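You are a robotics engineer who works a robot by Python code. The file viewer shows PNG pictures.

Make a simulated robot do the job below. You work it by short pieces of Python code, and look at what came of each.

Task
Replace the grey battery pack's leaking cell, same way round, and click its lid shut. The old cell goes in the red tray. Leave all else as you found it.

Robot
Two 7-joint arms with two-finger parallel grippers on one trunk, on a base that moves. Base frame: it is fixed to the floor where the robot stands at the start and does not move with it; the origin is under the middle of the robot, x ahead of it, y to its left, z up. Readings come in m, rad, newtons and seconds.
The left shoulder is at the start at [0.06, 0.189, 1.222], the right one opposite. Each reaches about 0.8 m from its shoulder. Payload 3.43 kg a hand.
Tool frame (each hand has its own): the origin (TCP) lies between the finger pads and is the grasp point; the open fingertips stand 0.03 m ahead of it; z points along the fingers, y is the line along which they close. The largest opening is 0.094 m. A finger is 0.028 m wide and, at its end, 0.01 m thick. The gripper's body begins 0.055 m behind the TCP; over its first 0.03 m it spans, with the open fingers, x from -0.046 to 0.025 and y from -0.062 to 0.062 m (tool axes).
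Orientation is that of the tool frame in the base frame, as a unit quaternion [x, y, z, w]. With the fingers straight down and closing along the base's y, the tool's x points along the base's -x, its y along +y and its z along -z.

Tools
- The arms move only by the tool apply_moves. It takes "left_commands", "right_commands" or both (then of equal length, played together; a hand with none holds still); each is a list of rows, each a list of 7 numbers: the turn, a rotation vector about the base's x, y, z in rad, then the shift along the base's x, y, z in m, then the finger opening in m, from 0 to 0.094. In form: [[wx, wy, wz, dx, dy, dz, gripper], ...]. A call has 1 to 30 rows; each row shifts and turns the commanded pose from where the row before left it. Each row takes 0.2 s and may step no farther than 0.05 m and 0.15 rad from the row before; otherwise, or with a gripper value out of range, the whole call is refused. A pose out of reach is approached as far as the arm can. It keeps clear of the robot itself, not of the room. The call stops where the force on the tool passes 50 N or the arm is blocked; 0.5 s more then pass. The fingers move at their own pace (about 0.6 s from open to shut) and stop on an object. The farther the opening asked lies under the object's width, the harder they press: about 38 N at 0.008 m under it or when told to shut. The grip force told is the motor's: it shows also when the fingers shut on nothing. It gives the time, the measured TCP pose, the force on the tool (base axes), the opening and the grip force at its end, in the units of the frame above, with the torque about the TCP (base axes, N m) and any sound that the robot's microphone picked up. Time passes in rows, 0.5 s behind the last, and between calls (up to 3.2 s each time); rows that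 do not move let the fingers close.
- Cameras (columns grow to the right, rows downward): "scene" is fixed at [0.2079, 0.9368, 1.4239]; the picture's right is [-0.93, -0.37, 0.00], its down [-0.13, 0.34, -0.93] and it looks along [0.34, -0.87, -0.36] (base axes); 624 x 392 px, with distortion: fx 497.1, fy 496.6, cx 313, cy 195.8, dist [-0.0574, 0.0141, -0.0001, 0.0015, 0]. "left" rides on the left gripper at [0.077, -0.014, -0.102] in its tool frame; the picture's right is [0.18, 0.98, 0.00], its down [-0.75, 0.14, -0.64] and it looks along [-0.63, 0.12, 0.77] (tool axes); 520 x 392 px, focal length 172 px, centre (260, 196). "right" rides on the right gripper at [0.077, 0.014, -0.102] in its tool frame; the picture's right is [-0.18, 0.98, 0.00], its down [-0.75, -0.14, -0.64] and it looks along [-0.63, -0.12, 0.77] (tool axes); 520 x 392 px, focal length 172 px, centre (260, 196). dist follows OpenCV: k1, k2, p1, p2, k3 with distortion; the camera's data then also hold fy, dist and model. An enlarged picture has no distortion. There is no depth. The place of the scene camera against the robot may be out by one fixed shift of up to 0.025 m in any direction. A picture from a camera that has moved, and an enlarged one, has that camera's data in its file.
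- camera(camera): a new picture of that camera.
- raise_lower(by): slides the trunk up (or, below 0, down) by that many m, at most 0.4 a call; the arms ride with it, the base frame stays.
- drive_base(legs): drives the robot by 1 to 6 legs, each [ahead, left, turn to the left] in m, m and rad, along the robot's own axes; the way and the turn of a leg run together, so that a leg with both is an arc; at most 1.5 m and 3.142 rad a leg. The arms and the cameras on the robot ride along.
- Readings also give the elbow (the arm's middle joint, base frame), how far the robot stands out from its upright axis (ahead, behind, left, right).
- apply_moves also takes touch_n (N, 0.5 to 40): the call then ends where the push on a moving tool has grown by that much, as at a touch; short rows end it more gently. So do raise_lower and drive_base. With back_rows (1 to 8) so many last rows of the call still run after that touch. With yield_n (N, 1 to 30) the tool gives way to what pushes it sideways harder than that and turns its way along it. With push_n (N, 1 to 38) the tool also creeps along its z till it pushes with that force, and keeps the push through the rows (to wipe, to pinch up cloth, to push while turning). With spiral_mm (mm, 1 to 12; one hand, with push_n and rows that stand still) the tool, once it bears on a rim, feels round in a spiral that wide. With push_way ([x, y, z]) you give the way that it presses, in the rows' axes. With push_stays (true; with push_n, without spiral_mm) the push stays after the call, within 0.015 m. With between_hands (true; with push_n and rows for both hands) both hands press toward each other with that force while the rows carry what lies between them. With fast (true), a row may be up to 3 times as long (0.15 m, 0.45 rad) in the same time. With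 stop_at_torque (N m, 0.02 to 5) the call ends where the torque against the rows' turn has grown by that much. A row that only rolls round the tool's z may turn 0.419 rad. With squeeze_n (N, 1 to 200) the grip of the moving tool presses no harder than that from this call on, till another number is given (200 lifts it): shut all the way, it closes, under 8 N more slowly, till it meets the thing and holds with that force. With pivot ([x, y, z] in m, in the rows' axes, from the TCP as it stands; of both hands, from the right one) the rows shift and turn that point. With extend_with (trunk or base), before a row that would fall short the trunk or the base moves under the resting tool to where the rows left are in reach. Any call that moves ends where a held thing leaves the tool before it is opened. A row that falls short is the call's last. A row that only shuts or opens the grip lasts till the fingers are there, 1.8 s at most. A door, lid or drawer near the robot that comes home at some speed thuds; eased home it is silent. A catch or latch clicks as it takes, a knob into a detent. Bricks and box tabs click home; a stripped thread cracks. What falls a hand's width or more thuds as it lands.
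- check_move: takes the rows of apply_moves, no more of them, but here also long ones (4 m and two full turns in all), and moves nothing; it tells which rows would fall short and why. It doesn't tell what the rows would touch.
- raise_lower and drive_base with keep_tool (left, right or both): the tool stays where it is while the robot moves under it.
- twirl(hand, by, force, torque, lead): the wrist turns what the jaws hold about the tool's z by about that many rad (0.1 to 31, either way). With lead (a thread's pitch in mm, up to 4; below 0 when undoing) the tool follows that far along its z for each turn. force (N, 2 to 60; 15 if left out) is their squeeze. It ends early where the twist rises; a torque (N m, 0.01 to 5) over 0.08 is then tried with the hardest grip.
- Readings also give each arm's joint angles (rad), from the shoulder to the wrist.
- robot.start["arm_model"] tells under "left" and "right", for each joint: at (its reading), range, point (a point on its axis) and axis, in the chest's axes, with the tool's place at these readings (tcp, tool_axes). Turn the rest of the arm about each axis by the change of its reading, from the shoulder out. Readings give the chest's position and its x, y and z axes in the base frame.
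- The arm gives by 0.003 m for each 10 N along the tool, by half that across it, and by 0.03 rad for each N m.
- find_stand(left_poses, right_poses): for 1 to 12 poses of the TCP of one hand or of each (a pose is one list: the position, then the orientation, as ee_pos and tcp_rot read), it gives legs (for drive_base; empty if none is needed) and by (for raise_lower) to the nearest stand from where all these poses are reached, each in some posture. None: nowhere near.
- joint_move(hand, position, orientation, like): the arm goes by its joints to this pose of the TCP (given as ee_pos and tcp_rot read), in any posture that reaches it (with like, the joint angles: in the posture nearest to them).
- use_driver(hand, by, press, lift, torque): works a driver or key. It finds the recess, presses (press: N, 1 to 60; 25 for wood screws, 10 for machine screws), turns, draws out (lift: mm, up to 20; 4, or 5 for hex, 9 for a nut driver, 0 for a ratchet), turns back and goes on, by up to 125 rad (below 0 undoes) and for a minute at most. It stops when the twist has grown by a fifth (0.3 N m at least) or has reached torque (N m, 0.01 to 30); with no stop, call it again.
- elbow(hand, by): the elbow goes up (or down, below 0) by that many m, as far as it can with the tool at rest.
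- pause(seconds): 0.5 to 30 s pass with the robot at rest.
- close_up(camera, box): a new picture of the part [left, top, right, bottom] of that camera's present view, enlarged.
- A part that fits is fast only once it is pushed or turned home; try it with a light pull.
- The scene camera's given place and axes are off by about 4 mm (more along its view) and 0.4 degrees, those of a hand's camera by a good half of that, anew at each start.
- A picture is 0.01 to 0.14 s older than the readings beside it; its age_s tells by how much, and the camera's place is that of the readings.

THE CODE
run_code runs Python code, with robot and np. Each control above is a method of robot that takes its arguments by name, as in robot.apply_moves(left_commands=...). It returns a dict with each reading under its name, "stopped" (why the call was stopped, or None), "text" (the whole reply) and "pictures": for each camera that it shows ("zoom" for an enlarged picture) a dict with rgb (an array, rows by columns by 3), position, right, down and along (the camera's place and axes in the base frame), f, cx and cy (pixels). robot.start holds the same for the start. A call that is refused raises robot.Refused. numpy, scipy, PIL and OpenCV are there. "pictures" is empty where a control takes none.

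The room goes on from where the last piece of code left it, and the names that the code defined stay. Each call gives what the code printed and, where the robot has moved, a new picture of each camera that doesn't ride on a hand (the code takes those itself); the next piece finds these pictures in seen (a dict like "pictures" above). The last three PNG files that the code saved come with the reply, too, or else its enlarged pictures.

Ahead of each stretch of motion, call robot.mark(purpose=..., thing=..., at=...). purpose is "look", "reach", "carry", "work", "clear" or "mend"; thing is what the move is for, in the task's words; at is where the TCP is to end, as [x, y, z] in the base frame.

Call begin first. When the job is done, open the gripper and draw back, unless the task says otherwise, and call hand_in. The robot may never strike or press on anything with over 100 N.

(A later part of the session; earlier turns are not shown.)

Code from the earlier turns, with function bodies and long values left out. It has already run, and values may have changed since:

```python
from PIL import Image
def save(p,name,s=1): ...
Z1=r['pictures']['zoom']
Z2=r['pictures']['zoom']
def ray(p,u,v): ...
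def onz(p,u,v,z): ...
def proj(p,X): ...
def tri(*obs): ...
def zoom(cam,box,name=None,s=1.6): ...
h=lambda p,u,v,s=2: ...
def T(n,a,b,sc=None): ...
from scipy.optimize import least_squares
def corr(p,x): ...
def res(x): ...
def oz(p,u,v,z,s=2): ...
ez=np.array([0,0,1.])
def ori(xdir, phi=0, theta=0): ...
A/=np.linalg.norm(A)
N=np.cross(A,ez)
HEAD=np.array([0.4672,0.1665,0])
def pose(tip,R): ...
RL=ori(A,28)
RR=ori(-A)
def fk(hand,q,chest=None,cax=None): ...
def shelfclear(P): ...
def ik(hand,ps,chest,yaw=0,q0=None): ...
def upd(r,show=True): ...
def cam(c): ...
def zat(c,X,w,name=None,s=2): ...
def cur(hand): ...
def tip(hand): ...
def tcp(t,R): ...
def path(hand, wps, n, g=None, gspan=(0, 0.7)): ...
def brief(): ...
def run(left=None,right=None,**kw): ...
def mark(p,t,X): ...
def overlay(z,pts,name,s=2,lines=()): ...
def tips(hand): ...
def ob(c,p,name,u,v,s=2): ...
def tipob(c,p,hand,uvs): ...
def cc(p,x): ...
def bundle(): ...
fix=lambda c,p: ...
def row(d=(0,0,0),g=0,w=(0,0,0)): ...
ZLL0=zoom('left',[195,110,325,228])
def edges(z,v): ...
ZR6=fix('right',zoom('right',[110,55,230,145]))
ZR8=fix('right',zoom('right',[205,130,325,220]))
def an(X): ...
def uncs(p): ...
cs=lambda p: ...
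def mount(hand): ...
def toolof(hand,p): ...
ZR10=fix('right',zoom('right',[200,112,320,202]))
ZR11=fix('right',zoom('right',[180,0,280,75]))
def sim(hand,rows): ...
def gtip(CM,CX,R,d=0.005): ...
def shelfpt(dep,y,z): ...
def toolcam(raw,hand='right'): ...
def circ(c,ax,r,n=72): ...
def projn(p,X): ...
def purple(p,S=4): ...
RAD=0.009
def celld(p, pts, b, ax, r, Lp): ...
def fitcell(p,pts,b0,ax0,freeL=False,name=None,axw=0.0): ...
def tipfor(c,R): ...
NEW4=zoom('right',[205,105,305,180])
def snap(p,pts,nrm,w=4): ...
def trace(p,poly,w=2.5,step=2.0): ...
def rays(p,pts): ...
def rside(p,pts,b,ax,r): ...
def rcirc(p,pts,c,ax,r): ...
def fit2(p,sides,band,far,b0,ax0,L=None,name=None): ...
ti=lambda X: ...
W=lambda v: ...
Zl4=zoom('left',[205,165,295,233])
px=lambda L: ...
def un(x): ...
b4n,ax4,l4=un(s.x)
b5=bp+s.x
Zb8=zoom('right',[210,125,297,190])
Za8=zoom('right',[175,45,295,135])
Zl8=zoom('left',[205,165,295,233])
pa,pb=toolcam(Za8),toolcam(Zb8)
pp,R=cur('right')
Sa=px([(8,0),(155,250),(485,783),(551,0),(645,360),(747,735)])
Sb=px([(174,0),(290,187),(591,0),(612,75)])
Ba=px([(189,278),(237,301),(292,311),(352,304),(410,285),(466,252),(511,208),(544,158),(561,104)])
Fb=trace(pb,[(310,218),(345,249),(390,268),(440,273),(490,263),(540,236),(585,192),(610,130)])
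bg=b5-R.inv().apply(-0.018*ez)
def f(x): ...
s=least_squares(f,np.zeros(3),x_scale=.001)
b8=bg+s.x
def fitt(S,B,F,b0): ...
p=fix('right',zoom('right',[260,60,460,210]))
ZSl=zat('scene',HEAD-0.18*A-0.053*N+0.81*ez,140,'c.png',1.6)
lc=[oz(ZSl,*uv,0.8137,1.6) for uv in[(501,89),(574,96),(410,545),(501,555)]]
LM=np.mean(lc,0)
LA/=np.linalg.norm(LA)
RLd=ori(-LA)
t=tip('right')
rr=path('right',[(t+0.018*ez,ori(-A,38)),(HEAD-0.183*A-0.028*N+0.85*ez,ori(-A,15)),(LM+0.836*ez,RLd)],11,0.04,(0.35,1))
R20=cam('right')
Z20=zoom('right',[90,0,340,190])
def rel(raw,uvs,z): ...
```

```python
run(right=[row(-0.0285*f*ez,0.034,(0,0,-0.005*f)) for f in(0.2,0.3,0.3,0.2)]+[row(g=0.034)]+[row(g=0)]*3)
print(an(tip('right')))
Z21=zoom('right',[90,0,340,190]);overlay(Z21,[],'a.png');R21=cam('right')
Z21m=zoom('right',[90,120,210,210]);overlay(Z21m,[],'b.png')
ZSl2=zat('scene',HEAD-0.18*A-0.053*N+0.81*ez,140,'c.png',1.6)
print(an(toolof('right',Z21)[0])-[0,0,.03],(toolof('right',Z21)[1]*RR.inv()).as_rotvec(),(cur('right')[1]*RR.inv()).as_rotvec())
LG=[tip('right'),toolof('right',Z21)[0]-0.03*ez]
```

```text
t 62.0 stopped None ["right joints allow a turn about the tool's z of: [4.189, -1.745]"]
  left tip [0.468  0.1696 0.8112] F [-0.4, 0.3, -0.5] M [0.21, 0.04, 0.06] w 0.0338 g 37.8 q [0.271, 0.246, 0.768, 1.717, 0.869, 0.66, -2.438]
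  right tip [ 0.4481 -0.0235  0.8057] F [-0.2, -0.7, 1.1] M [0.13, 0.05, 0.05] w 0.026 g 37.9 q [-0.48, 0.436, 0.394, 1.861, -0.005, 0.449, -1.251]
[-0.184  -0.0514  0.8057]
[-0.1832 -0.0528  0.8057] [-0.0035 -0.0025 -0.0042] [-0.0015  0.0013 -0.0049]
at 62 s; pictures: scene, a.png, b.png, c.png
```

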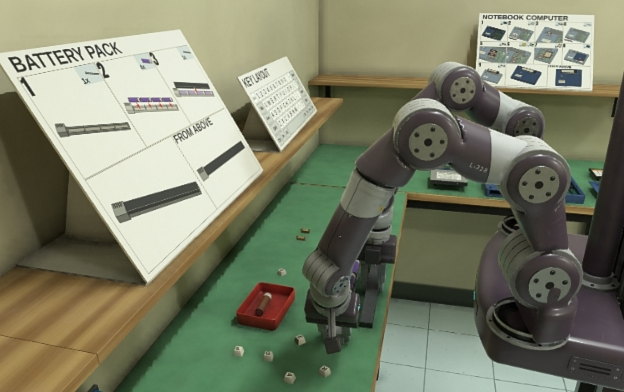

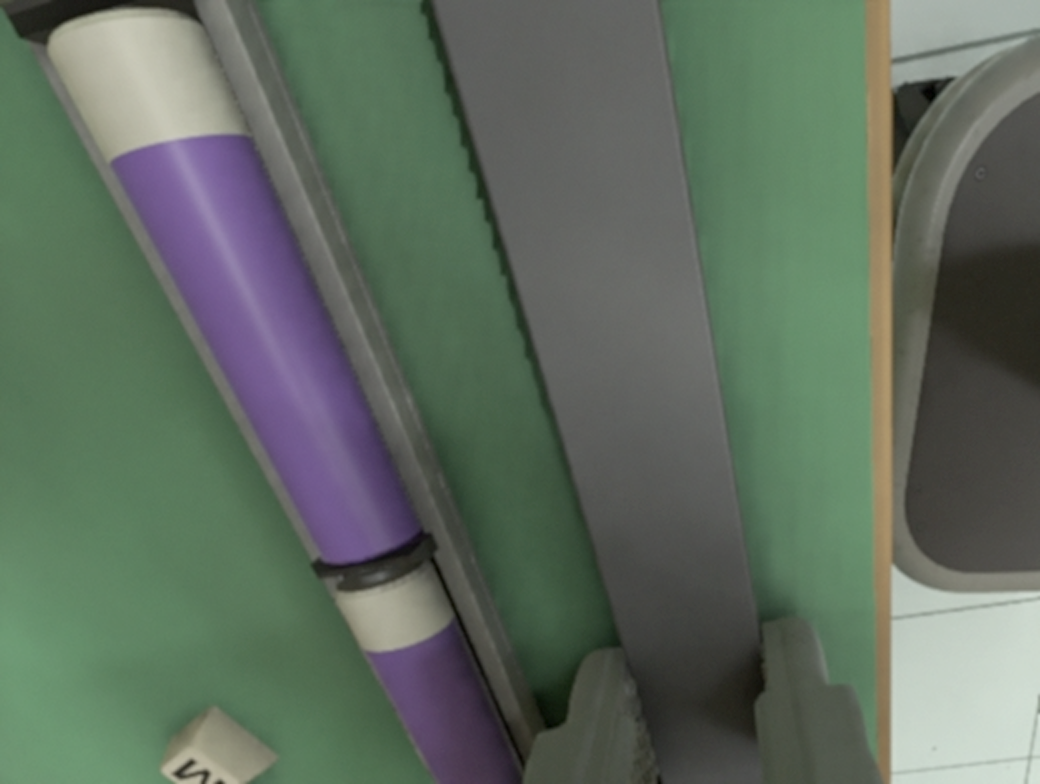

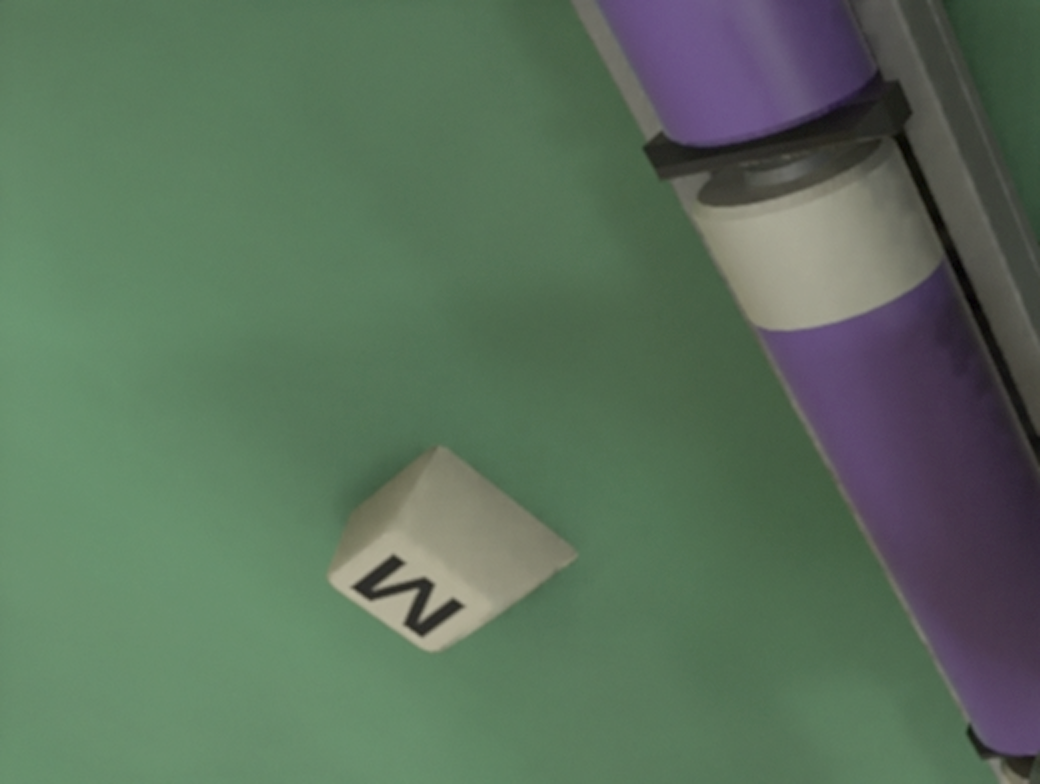

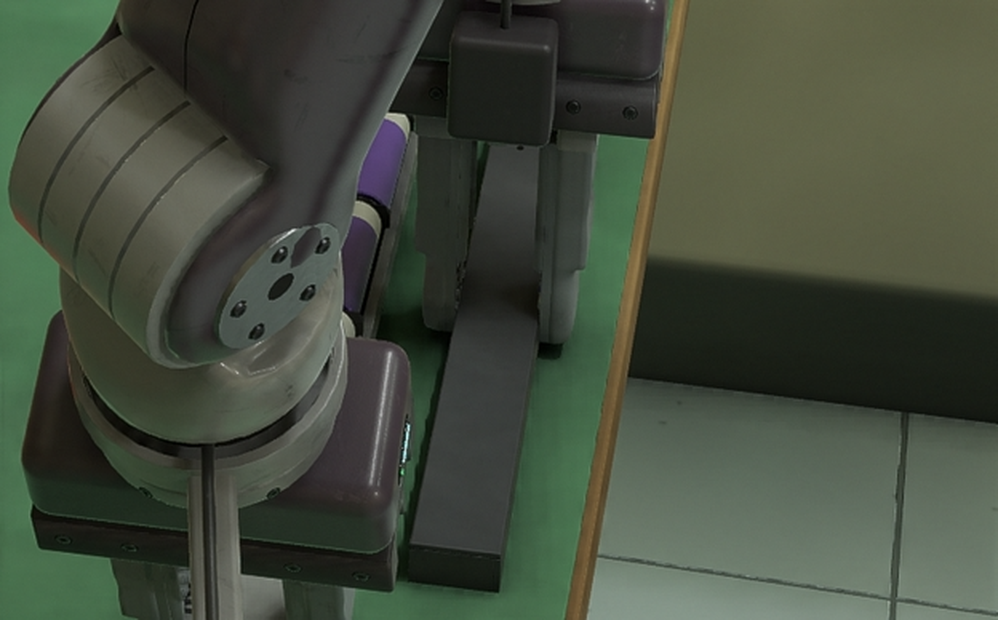

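```python
t=tip('right');Rr=cur('right')[1];D=0.0244*A+0.0517*N
mark('carry','lid',tcp(t+D+0.0098*ez,Rr))
run(right=path('right',[(t+0.024*ez,Rr),(t+D*0.45+0.037*ez,Rr),(t+D+0.031*ez,Rr),(t+D+0.0245*ez,Rr)],12))
print(an(tip('right')))
Z22=zoom('right',[170,0,320,113]);overlay(Z22,[],'a.png')
Zl22=zoom('left',[205,165,295,233]);overlay(Zl22,[],'b.png')
Z22m=zoom('right',[150,110,330,245]);overlay(Z22m,[],'c.png')
print(an(toolof('right',Z22)[0])-[0,0,.03],(toolof('right',Z22)[1]*RR.inv()).as_rotvec(),(cur('right')[1]*RR.inv()).as_rotvec())
```

```text
t 64.8 stopped None ["right joints allow a turn about the tool's z of: [4.189, -1.745]"]
  left tip [0.468  0.1696 0.8112] F [0.0, -0.6, -0.1] M [0.03, -0.04, -0.03] w 0.0338 g 37.7 q [0.271, 0.244, 0.768, 1.717, 0.871, 0.658, -2.438]
  right tip [0.4947 0.0099 0.8298] F [0.1, -0.2, 0.4] M [-0.03, -0.01, -0.02] w 0.026 g 38.0 q [-0.499, 0.541, 0.297, 1.66, -0.003, 0.644, -1.234]
[-0.159   0.0003  0.8298]
[-0.1585 -0.0004  0.8299] [-0.0045 -0.0011 -0.0042] [-0.0015  0.0013 -0.0049]
at 65 s; pictures: scene, a.png, b.png, c.png
```

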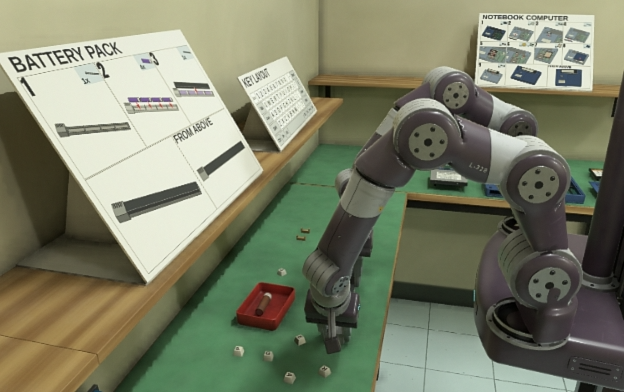

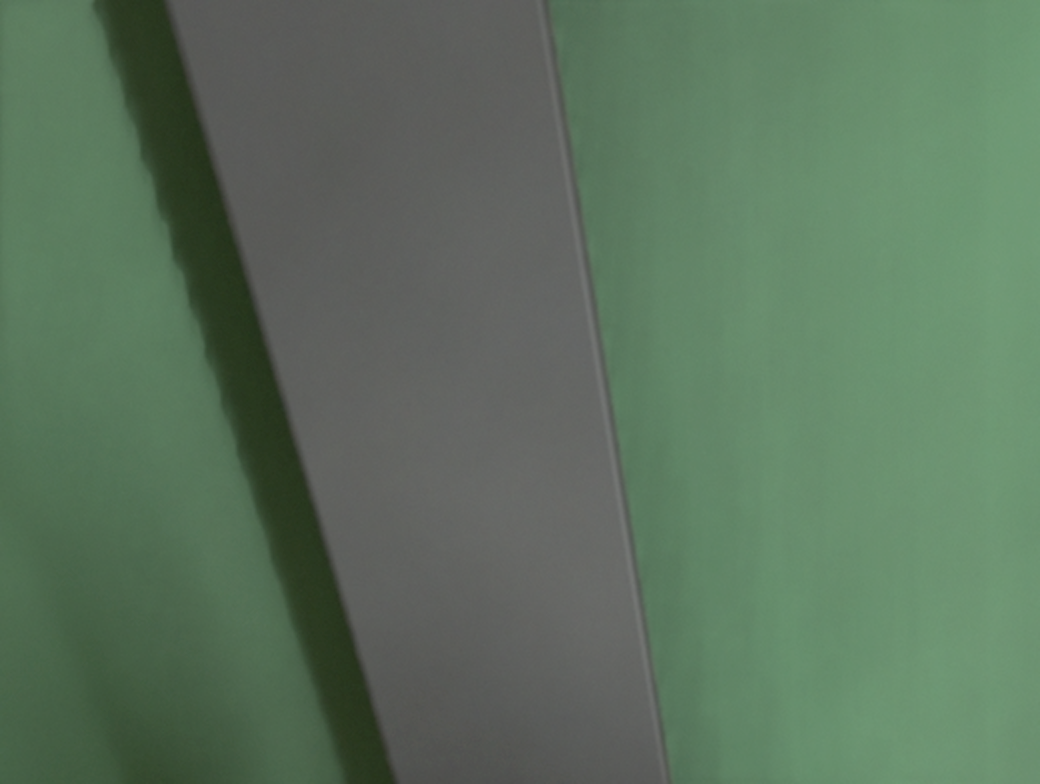

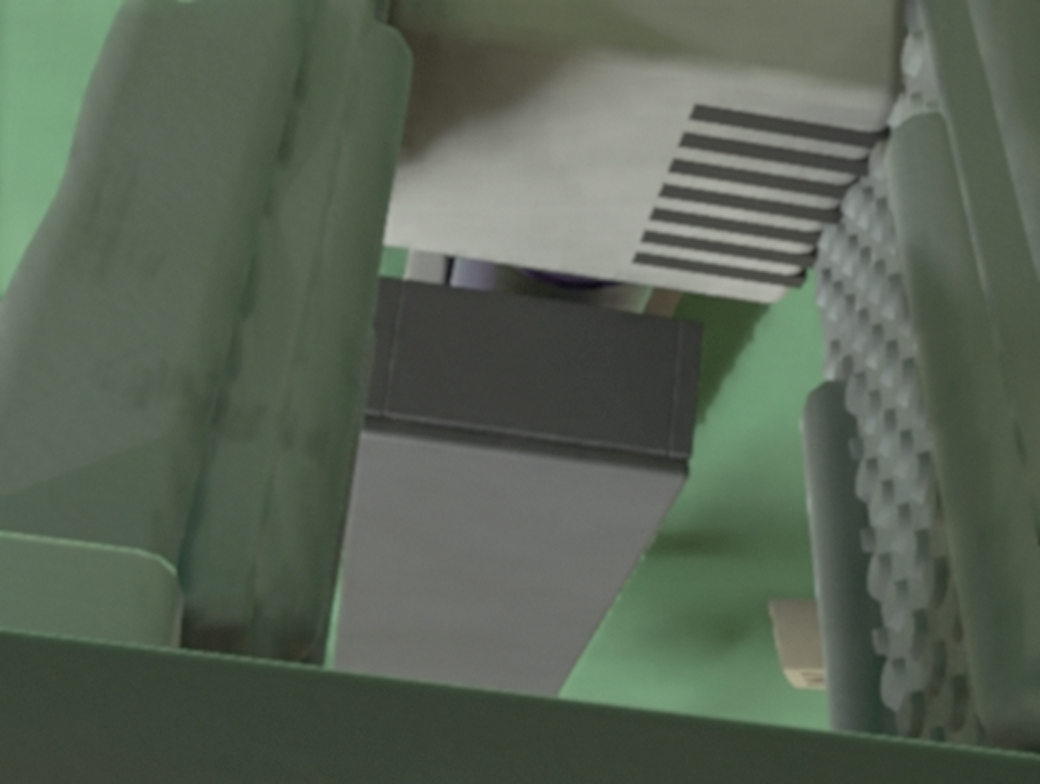

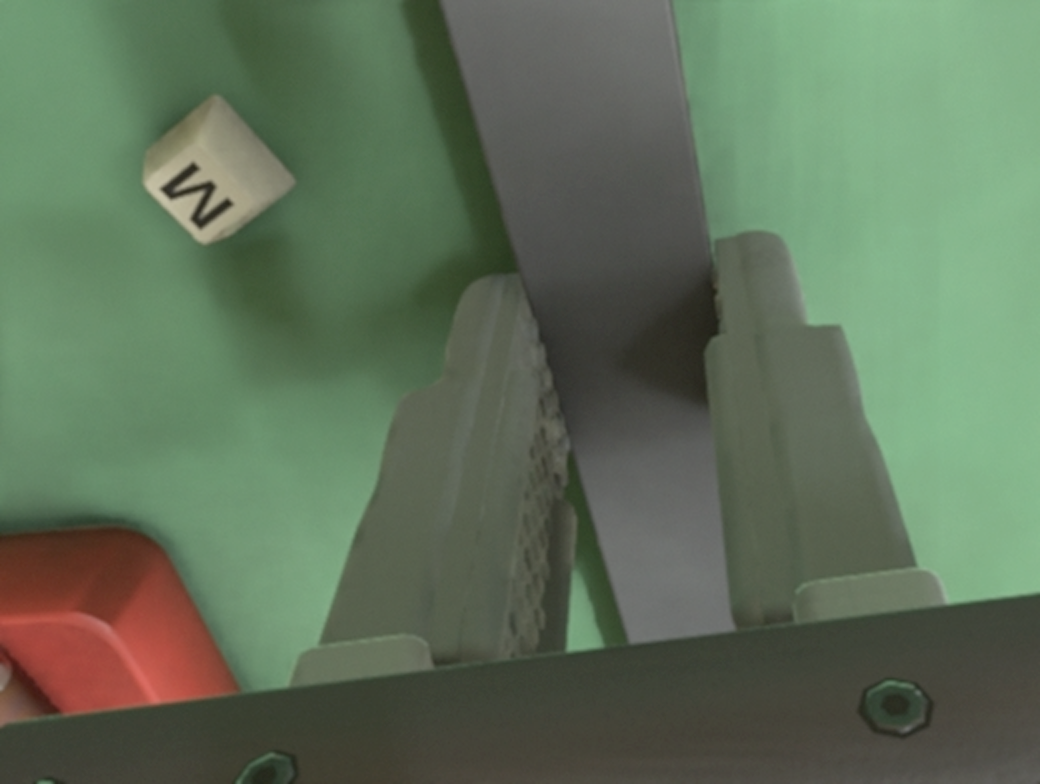

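```python
p=fix('left',Zl22);p8=dict(p);p8['rgb']=Zl8['rgb'];p4=dict(p);p4['rgb']=Zl4['rgb']
def line(p,poly,z,w=2.5):
    P=np.array([an(onz(p,*q,z)) for q in trace(p,poly,w)]);c=np.polyfit(P[:,0],P[:,1],1);return np.round([c[0],np.polyval(c,-0.02),np.polyval(c,-0.1),P[:,0].min(),P[:,0].max()],4)
print('base far rim',line(p4,[(680,297),(590,485),(497,680)],0.810,1.5),'near rim',line(p4,[(407,255),(380,455),(350,660)],0.810))
for z in(0.837,0.838):
    print(z,'lid far',line(p,[(685,482),(622,588),(562,690)],z),'near',line(p,[(343,570),(338,620),(334,660)],z))
    print('  corners',an(oz(p,688,476,z)),an(oz(p,703,323,z-0.0134)))
print('head edge',an(oz(p,390,246,0.8219)),an(oz(p,775,303,0.8219)))
pl=fix('left',ZLL0);print('seated far',line(pl,[(573,546),(520,650),(468,755)],0.8235),'near',line(pl,[(386,516),(383,545),(380,580)],0.8235),'head edge',an(oz(pl,378,508,0.8219)),an(oz(pl,598,541,0.8219)),'corner',an(oz(pl,574,544,0.8235)))
# key M as a mark, in the right camera's pictures
def Mrel(raw,uv,p=None):
    p=p or fix('right',raw);return an(oz(p,*uv,0.8108))
print('M now',Mrel(Z22m,(201,229)),'tip',an(toolof('right',Z22m)[0]))
print('M at grip',Mrel(Z21m,(421,637)),'tip',an(toolof('right',Z21m)[0]),'div',an(oz(fix('right',Z21m),662,179,0.8135)),an(oz(fix('right',Z21m),912,112,0.8135)))
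pz=fix('right',Z22);print('lid now',line(pz,[(168,4),(280,390),(395,779)],0.838),line(pz,[(548,4),(608,390),(668,779)],0.838))
pz=fix('right',Z21);print('at grip: lid',line(pz,[(433,4),(525,320),(618,640)],0.8137),'base far rim',line(pz,[(35,50),(175,310),(310,560)],0.810))
print('ZR10 rims',line(ZR10,[(279,4),(380,390),(485,779)],0.81),line(ZR10,[(567,4),(628,390),(690,779)],0.81))
```

```text
base far rim [ 0.0044  0.0153  0.0149 -0.2116 -0.0419] near rim [ 0.0036 -0.011  -0.0113 -0.2096 -0.0417]
0.837 lid far [ 0.0023  0.0135  0.0133 -0.0947 -0.0181] near [-0.0081 -0.0136 -0.013  -0.0937 -0.0568]
  corners [-0.0165  0.0135  0.837 ] [-0.0167  0.0137  0.8236]
0.838 lid far [ 0.0023  0.013   0.0129 -0.0903 -0.0152] near [-0.0081 -0.0135 -0.0129 -0.0894 -0.0532]
  corners [-0.0137  0.013   0.838 ] [-0.0145  0.0133  0.8246]
head edge [-0.0145 -0.0123  0.8219] [-0.0145  0.0191  0.8219]
seated far [ 0.0028  0.012   0.0118 -0.1524 -0.0197] near [ 0.0068 -0.0154 -0.0159 -0.0436 -0.0188] head edge [-0.02   -0.0166  0.8219] [-0.02    0.0155  0.8219] corner [-0.0188  0.0118  0.8235]
M now [-0.1805  0.0677  0.8108] tip [-0.1585 -0.0004  0.8599]
M at grip [-0.1803  0.0669  0.8108] tip [-0.1832 -0.0528  0.8357] div [-0.2239  0.0111  0.8135] [-0.2253 -0.0127  0.8135]
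lid now [-0.0046  0.0116  0.012  -0.261  -0.2099] [-0.0034 -0.0141 -0.0138 -0.2559 -0.2046]
at grip: lid [-0.0049 -0.0408 -0.0404 -0.2856 -0.203 ] base far rim [ 0.0022  0.0132  0.013  -0.2923 -0.2273]
ZR10 rims [ 0.003   0.0136  0.0134 -0.2369 -0.1378] [ 0.0006 -0.0135 -0.0136 -0.2318 -0.1323]
at 65 s; pictures: none, as the robot has not moved
```

```python
run(right=[row(0.0012*N-0.0002*A-0.001*ez,0,(0,0,-0.0045))]+[row(-0.0015*ez,0)]*11,touch_n=4)
print(an(tip('right')))
Z23=zoom('right',[170,0,320,113]);overlay(Z23,[],'a.png')
Zl23=zoom('left',[195,110,325,228]);overlay(Zl23,[],'b.png')
Z23m=zoom('right',[150,110,330,245]);
zat('scene',HEAD-0.15*A+0.82*ez,70,'c.png',1.6)
print(an(toolof('right',Z23)[0])-[0,0,.03],(toolof('right',Z23)[1]*RR.inv()).as_rotvec())
```

```text
t 67.0 stopped stopped in row 9 (right hand): the force on the tool changed by as much as was asked; the commanded pose now lies on the row's line, as far along as the tool got ["right joints allow a turn about the tool's z of: [4.189, -1.745]", "stopped in row 9 (right hand): the force on the tool changed by as much as was asked; the commanded pose now lies on the row's line, as far along as the tool got"]
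  left tip [0.4681 0.1695 0.8111] F [0.8, -2.8, 1.4] M [0.21, 0.04, -0.01] w 0.0338 g 38.1 q [0.269, 0.244, 0.768, 1.719, 0.869, 0.656, -2.435]
  right tip [0.4962 0.0099 0.8209] F [0.2, 2.1, -1.2] M [0.13, 0.03, -0.02] w 0.026 g 37.7 q [-0.492, 0.559, 0.305, 1.653, 0.012, 0.62, -1.255]
[-0.1592  0.0018  0.8209]
[-0.1586  0.0011  0.8215] [ 0.0057 -0.0003 -0.0022]
at 67 s; pictures: scene, a.png, b.png, c.png
```

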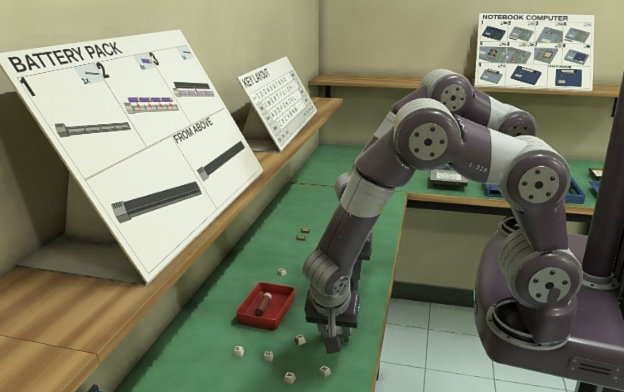

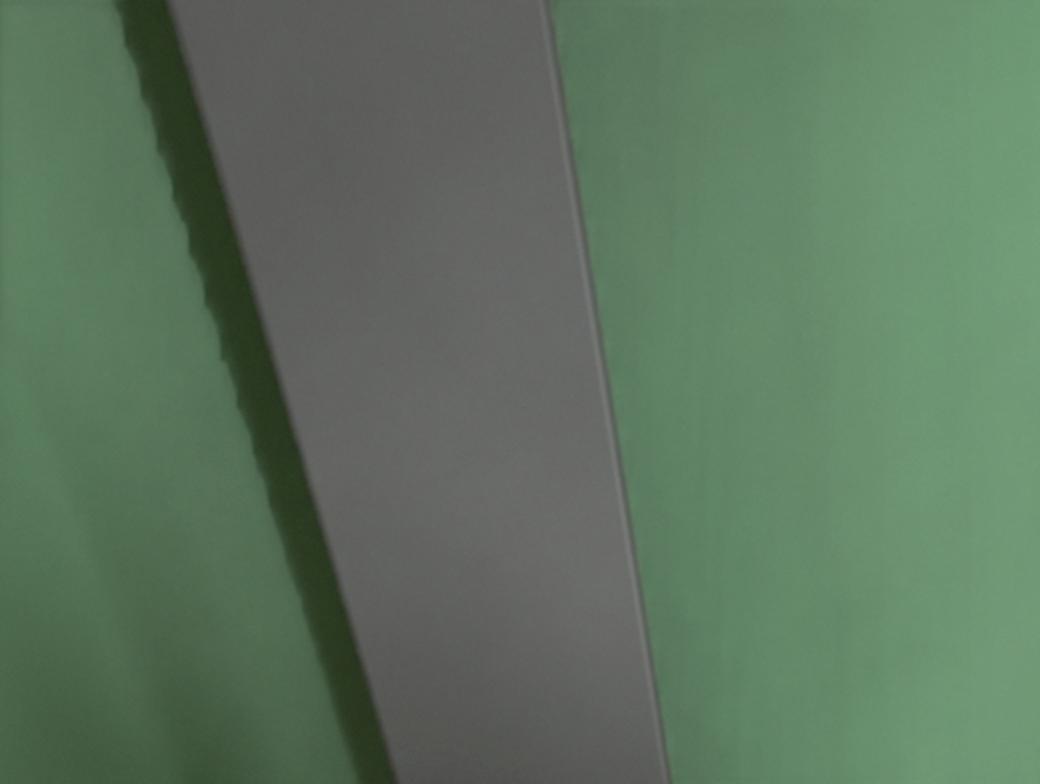

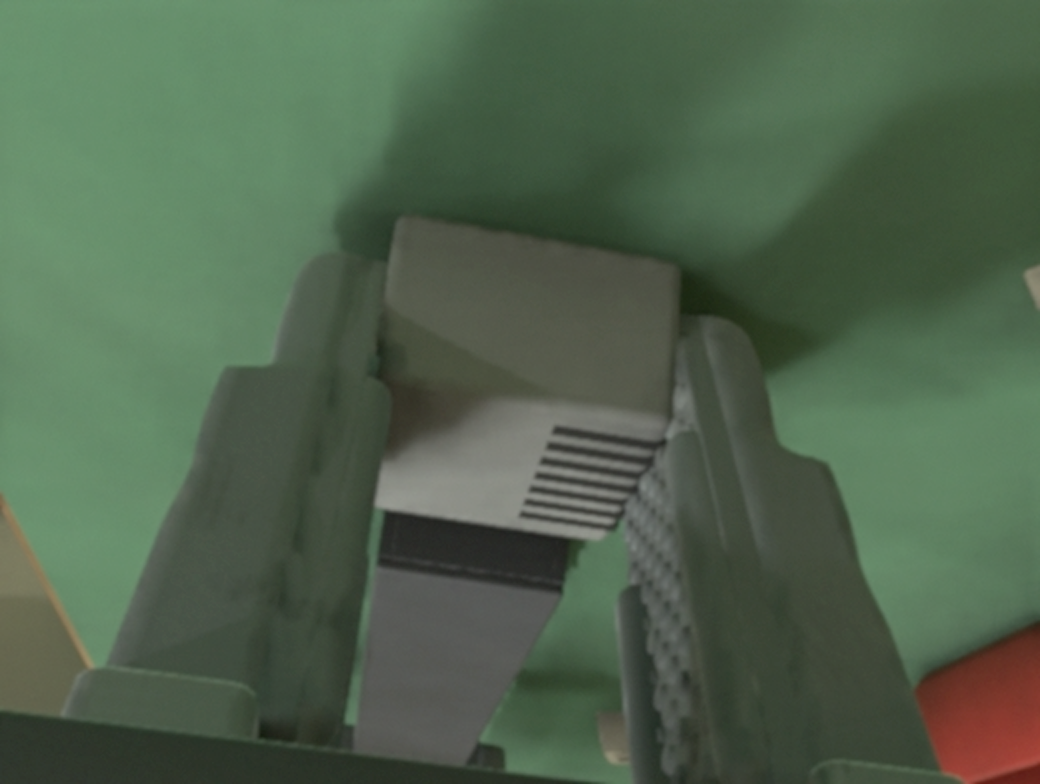

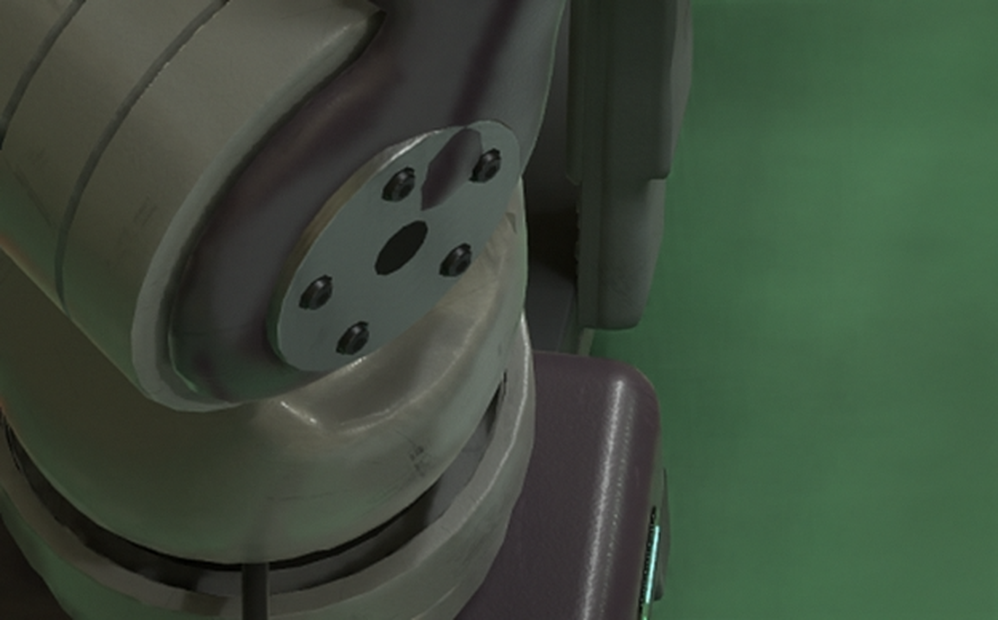

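```python
run(right=[row(0.0008*A,0,(-0.004,0,0))]+[row(-0.001*ez,0)]*8,touch_n=6)
print(an(tip('right')))
Z23=zoom('right',[170,0,320,113]);overlay(Z23,[],'a.png')
Zl23=zoom('left',[195,110,325,228]);overlay(Zl23,[],'b.png')
print(an(toolof('right',Z23)[0])-[0,0,.03],(toolof('right',Z23)[1]*RR.inv()).as_rotvec())
```

```text
t 69.2 stopped stopped in row 8 (right hand): the force on the tool changed by as much as was asked; the commanded pose now lies on the row's line, as far along as the tool got ["right joints allow a turn about the tool's z of: [4.189, -1.745]", "stopped in row 8 (right hand): the force on the tool changed by as much as was asked; the commanded pose now lies on the row's line, as far along as the tool got"]
  left tip [0.4679 0.1693 0.8112] F [0.1, -2.8, -0.5] M [0.27, 0.07, 0.1] w 0.0338 g 37.5 q [0.267, 0.244, 0.77, 1.719, 0.869, 0.658, -2.438]
  right tip [0.4953 0.0098 0.8173] F [0.1, 3.2, 0.3] M [-0.09, 0.06, -0.05] w 0.026 g 38.0 q [-0.499, 0.565, 0.309, 1.649, -0.007, 0.616, -1.23]
[-0.1592  0.0009  0.8173]
[-0.1575 -0.0005  0.8176] [-0.0045 -0.0024 -0.0055]
at 69 s; pictures: scene, a.png, b.png
```

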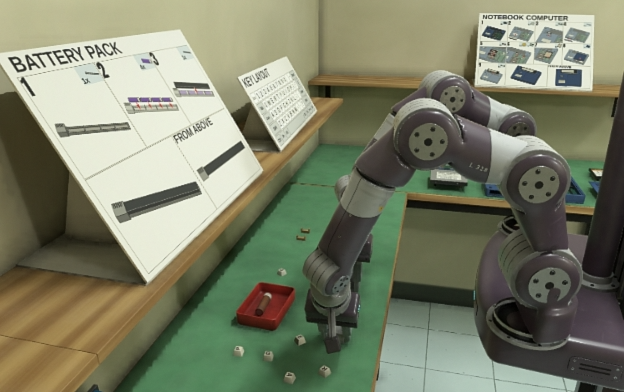

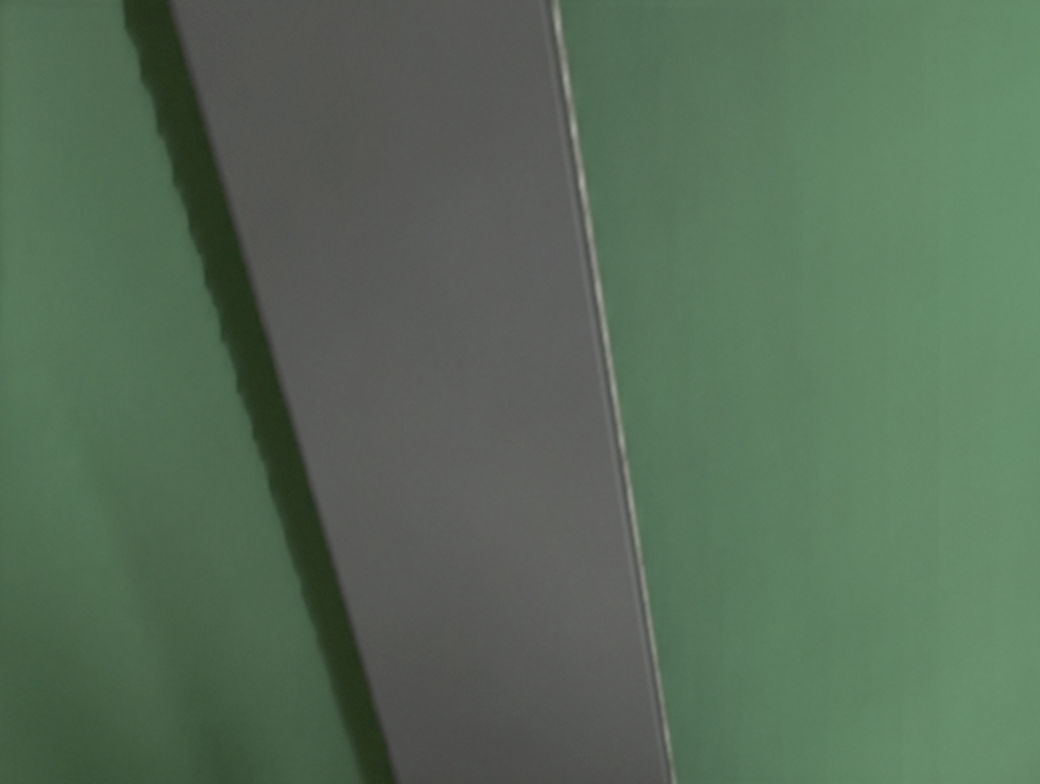

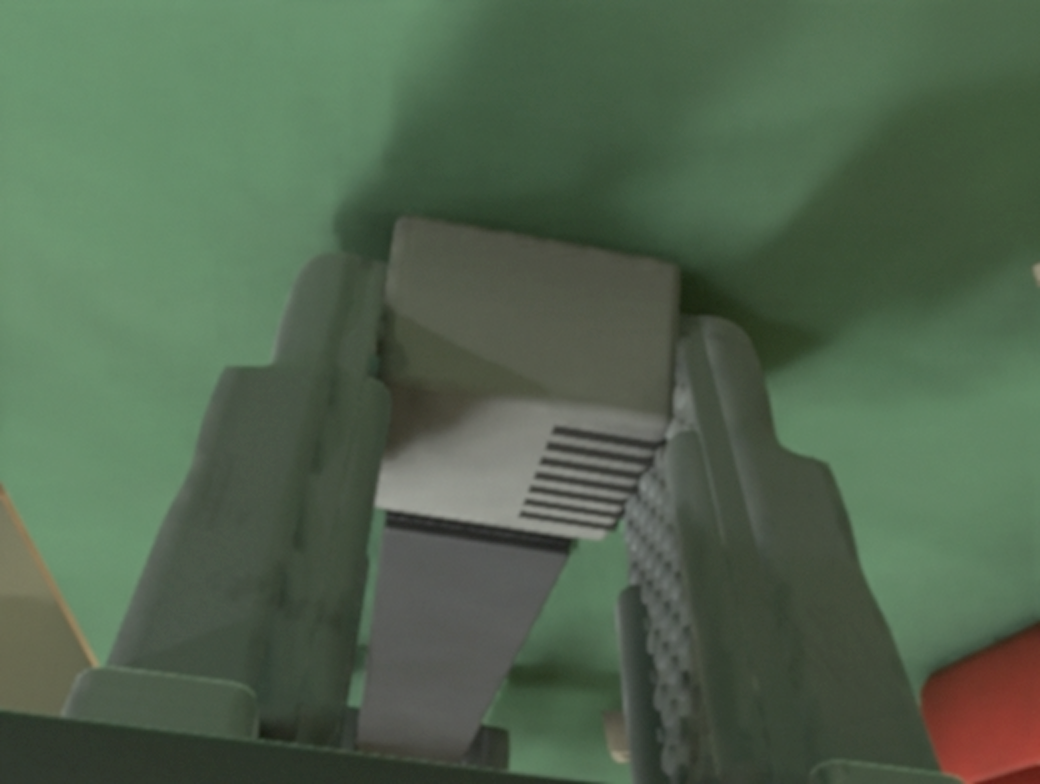

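```python
mark('work','lid (click it shut)',cur('right')[0]-0.0018*ez)
r=run(right=[row(0.0004*A-0.001*ez,0)]+[row(-0.001*ez,0)]*7+[row(g=0)]*2);PRESS=0.008
print(an(tip('right')))
overlay(zoom('right',[170,0,320,113]),[],'a.png')
overlay(zoom('left',[195,110,325,228]),[],'b.png')
```

```text
t 71.3 stopped None ["right joints allow a turn about the tool's z of: [4.189, -1.745]", 'heard: snap']
  left tip [0.4676 0.1693 0.8112] F [0.8, -0.7, 0.7] M [0.04, 0.06, 0.16] w 0.0338 g 38.0 q [0.269, 0.248, 0.77, 1.714, 0.871, 0.66, -2.438]
  right tip [0.4954 0.0118 0.8149] F [-3.7, 1.3, 14.2] M [0.04, 0.13, 0.04] w 0.026 g 37.7 q [-0.499, 0.574, 0.309, 1.641, -0.005, 0.618, -1.23]
[-0.1573  0.0013  0.8149]
at 71 s; pictures: scene, a.png, b.png
```

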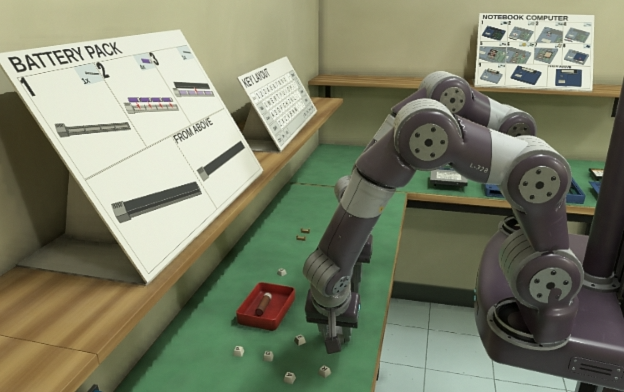

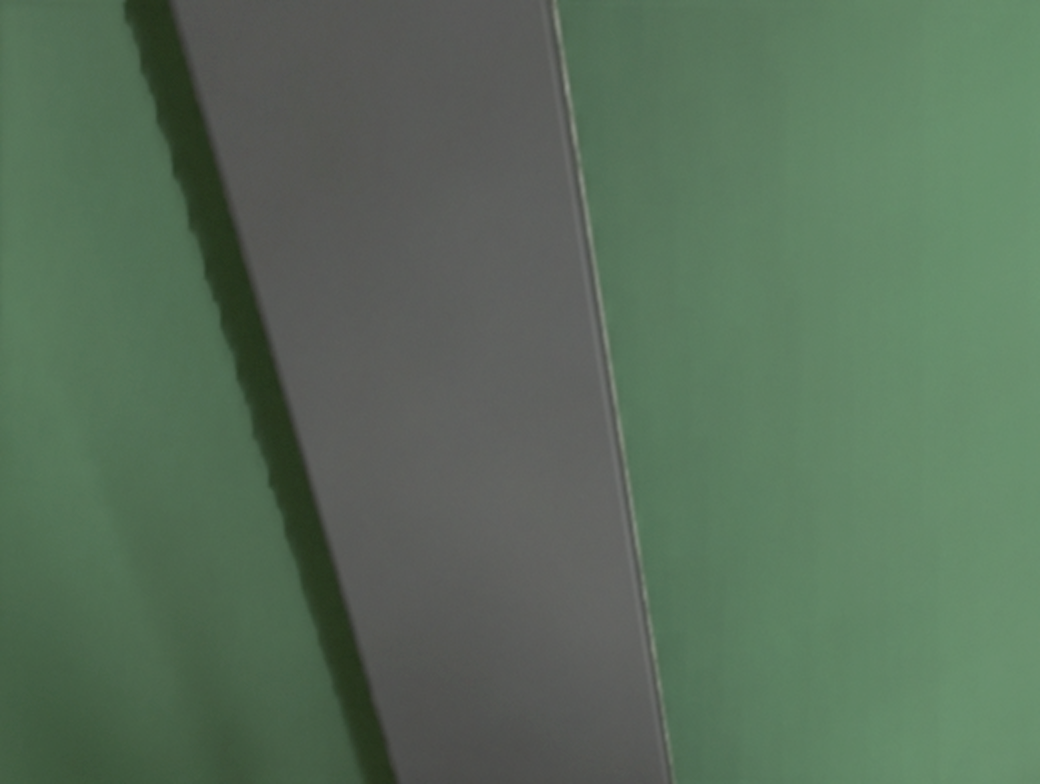

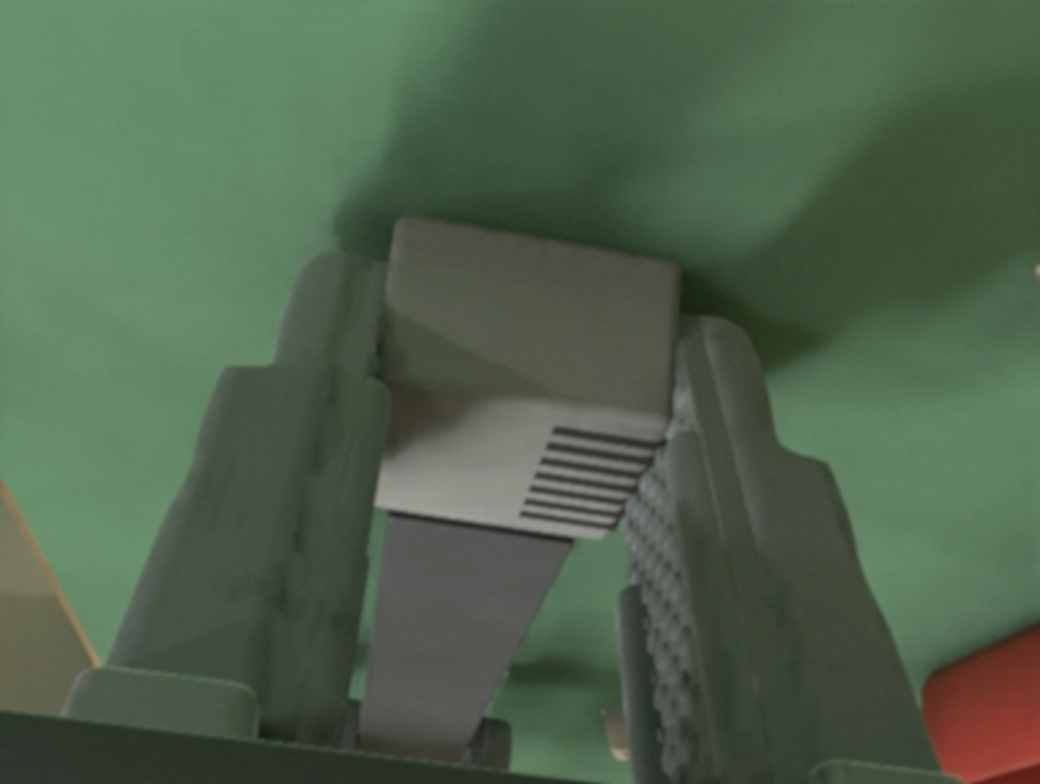

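```python
mark('work','lid (light pull to check)',cur('right')[0]+0.001*ez)
run(right=[row(0.002*ez,0)]*2+[row(0.0012*ez,0)]*3+[row(g=0)]*4)
print(an(tip('right')))
overlay(zoom('left',[195,110,325,228]),[],'b.png')
```

```text
t 73.2 stopped None ["right joints allow a turn about the tool's z of: [4.189, -1.745]"]
  left tip [0.468  0.169  0.8115] F [0.1, -4.4, 0.6] M [-0.12, -0.05, -0.04] w 0.0338 g 38.5 q [0.269, 0.243, 0.77, 1.719, 0.871, 0.66, -2.44]
  right tip [0.4957 0.0115 0.8151] F [-1.0, 4.0, -2.3] M [0.04, 0.04, 0.02] w 0.026 g 37.9 q [-0.499, 0.569, 0.311, 1.646, -0.005, 0.616, -1.23]
[-0.1576  0.0015  0.8151]
at 73 s; pictures: scene, b.png
```

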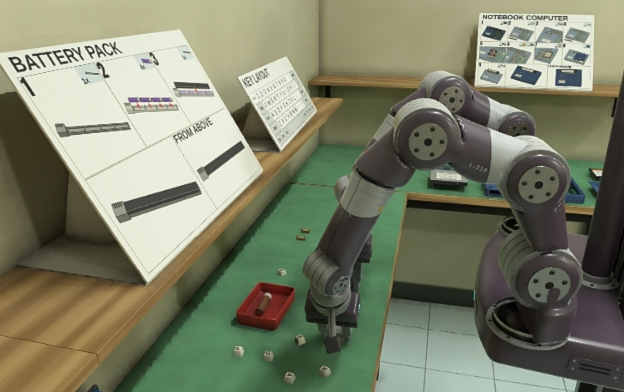

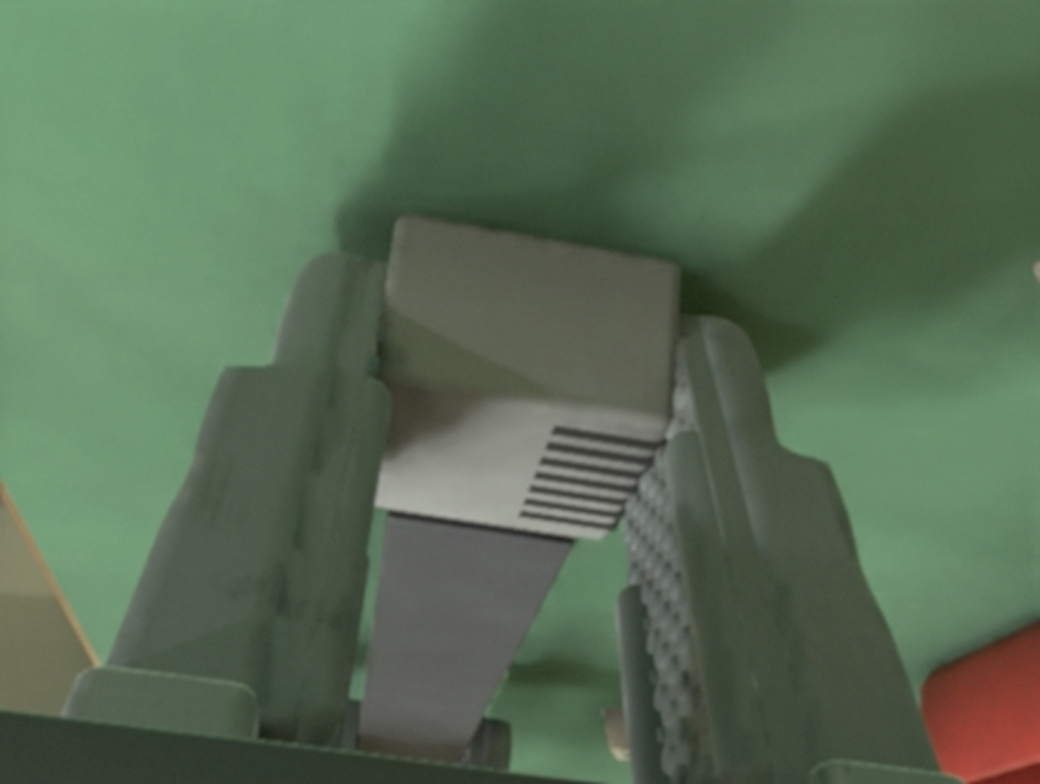

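```python
run(right=[row(0.001*ez+0.0005*A,0)]*2+[row(g=0)]*3)
print(an(tip('right')))
overlay(zoom('left',[195,110,325,228]),[],'b.png')
```

```text
t 74.3 stopped None ["right joints allow a turn about the tool's z of: [4.189, -1.745]"]
  left tip [0.4686 0.1693 0.8116] F [0.5, 0.0, 0.7] M [0.07, 0.08, -0.05] w 0.0338 g 37.8 q [0.274, 0.244, 0.77, 1.717, 0.873, 0.667, -2.447]
  right tip [0.4955 0.011  0.8168] F [0.1, 0.0, -3.5] M [-0.36, -0.12, 0.01] w 0.026 g 37.7 q [-0.504, 0.567, 0.309, 1.646, -0.014, 0.621, -1.218]
[-0.1581  0.0013  0.8168]
at 74 s; pictures: scene, b.png
```

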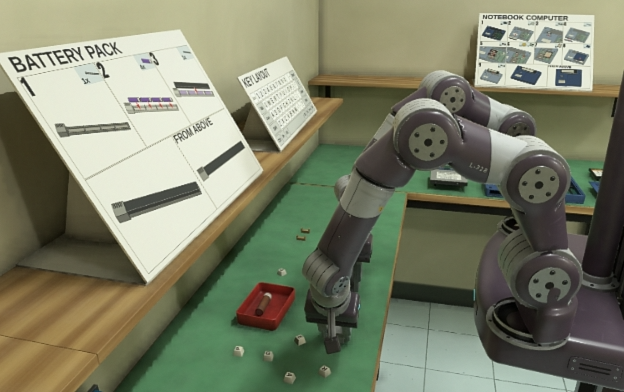

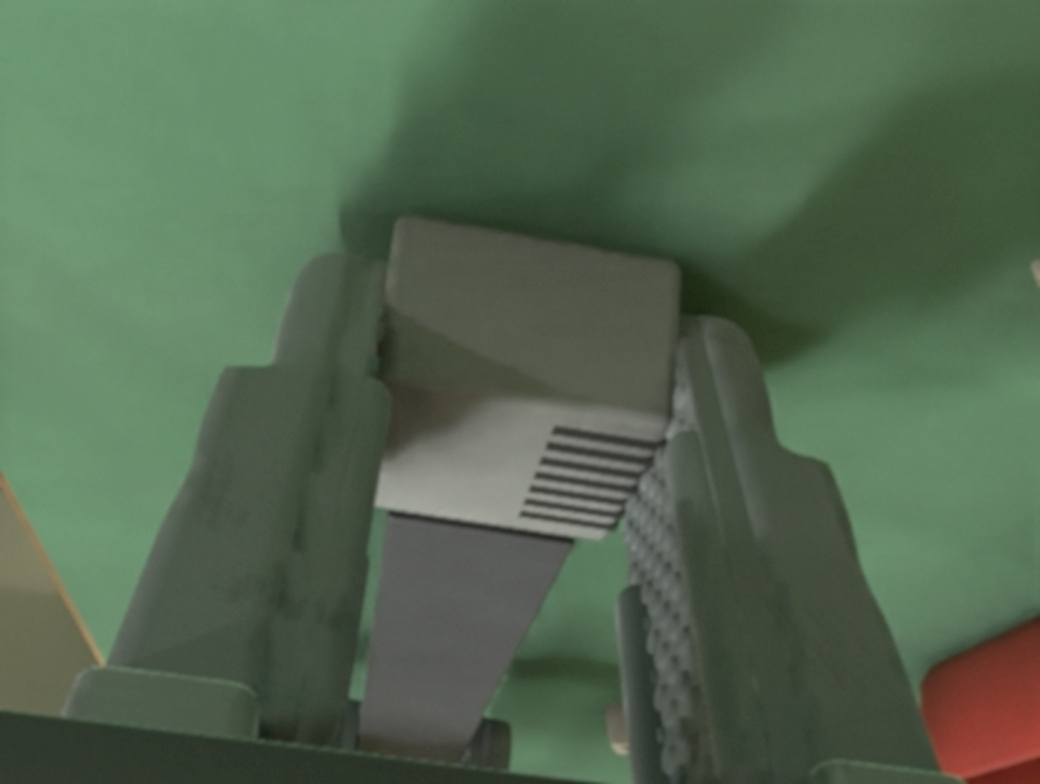

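```python
tl=np.array([0.385,0.27,0.90]);tr=np.array([0.41,-0.07,0.90])
mark('clear','grey battery pack',tcp(tr,RR))
run([row(g=0)]*3+[row(g=0.07)]*2,[row(-0.0018*ez,0)]*2+[row(g=0)]+[row(g=0.06)]*2)
lr=path('left',[(tip('left')+0.035*ez+0.012*A,RL),(tl,ori(A,12))],10,0.094,(0.5,1))
rr=path('right',[(tip('right')+0.035*ez,RR),(tr,RR)],10,0.094,(0.5,1))
c=robot.check_move(left_commands=lr,right_commands=rr)['text'];print(c)
if 'every row' in c:
    run(lr,rr)
    zf=zoom('scene',[300,290,380,350]);im=np.hstack([Z1['rgb'][:,150:450],zf['rgb'][:,150:450]]);Image.fromarray(im).resize((1200,776),Image.LANCZOS).save('a.png')
    zoom('scene',[210,215,410,392],'b.png',1.6)
    overlay(zoom('right',[20,0,300,210]),[],'c.png')
```

```text
t 76.0 stopped None ["left joints allow a turn about the tool's z of: [0.698, -5.585]", "right joints allow a turn about the tool's z of: [4.189, -1.745]"]
  left tip [0.4688 0.169  0.8113] F [-0.1, 0.6, -0.7] M [0.0, -0.01, 0.01] w 0.0698 g 0.2 q [0.269, 0.246, 0.768, 1.716, 0.869, 0.661, -2.438]
  right tip [0.4953 0.0119 0.8158] F [-0.4, -0.5, 0.3] M [0.02, -0.02, -0.03] w 0.0598 g 0.1 q [-0.503, 0.571, 0.309, 1.642, -0.007, 0.618, -1.225]
every row is in reach
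t 78.6 stopped None ["left joints allow a turn about the tool's z of: [0.873, -5.061]", "right joints allow a turn about the tool's z of: [4.363, -1.571]"]
  left tip [0.3858 0.2701 0.8986] F [0.1, 0.3, -1.0] M [0.0, 0.0, 0.0] w 0.0938 g 0.1 q [0.476, -0.096, 0.599, 2.016, 0.307, 0.709, -2.121]
  right tip [ 0.4096 -0.0708  0.9005] F [0.6, 0.8, -0.5] M [0.01, 0.01, 0.0] w 0.0941 g 0.0 q [-0.394, 0.103, 0.342, 2.07, 0.009, 0.627, -1.347]
at 79 s; pictures: scene, a.png, b.png, c.png
```

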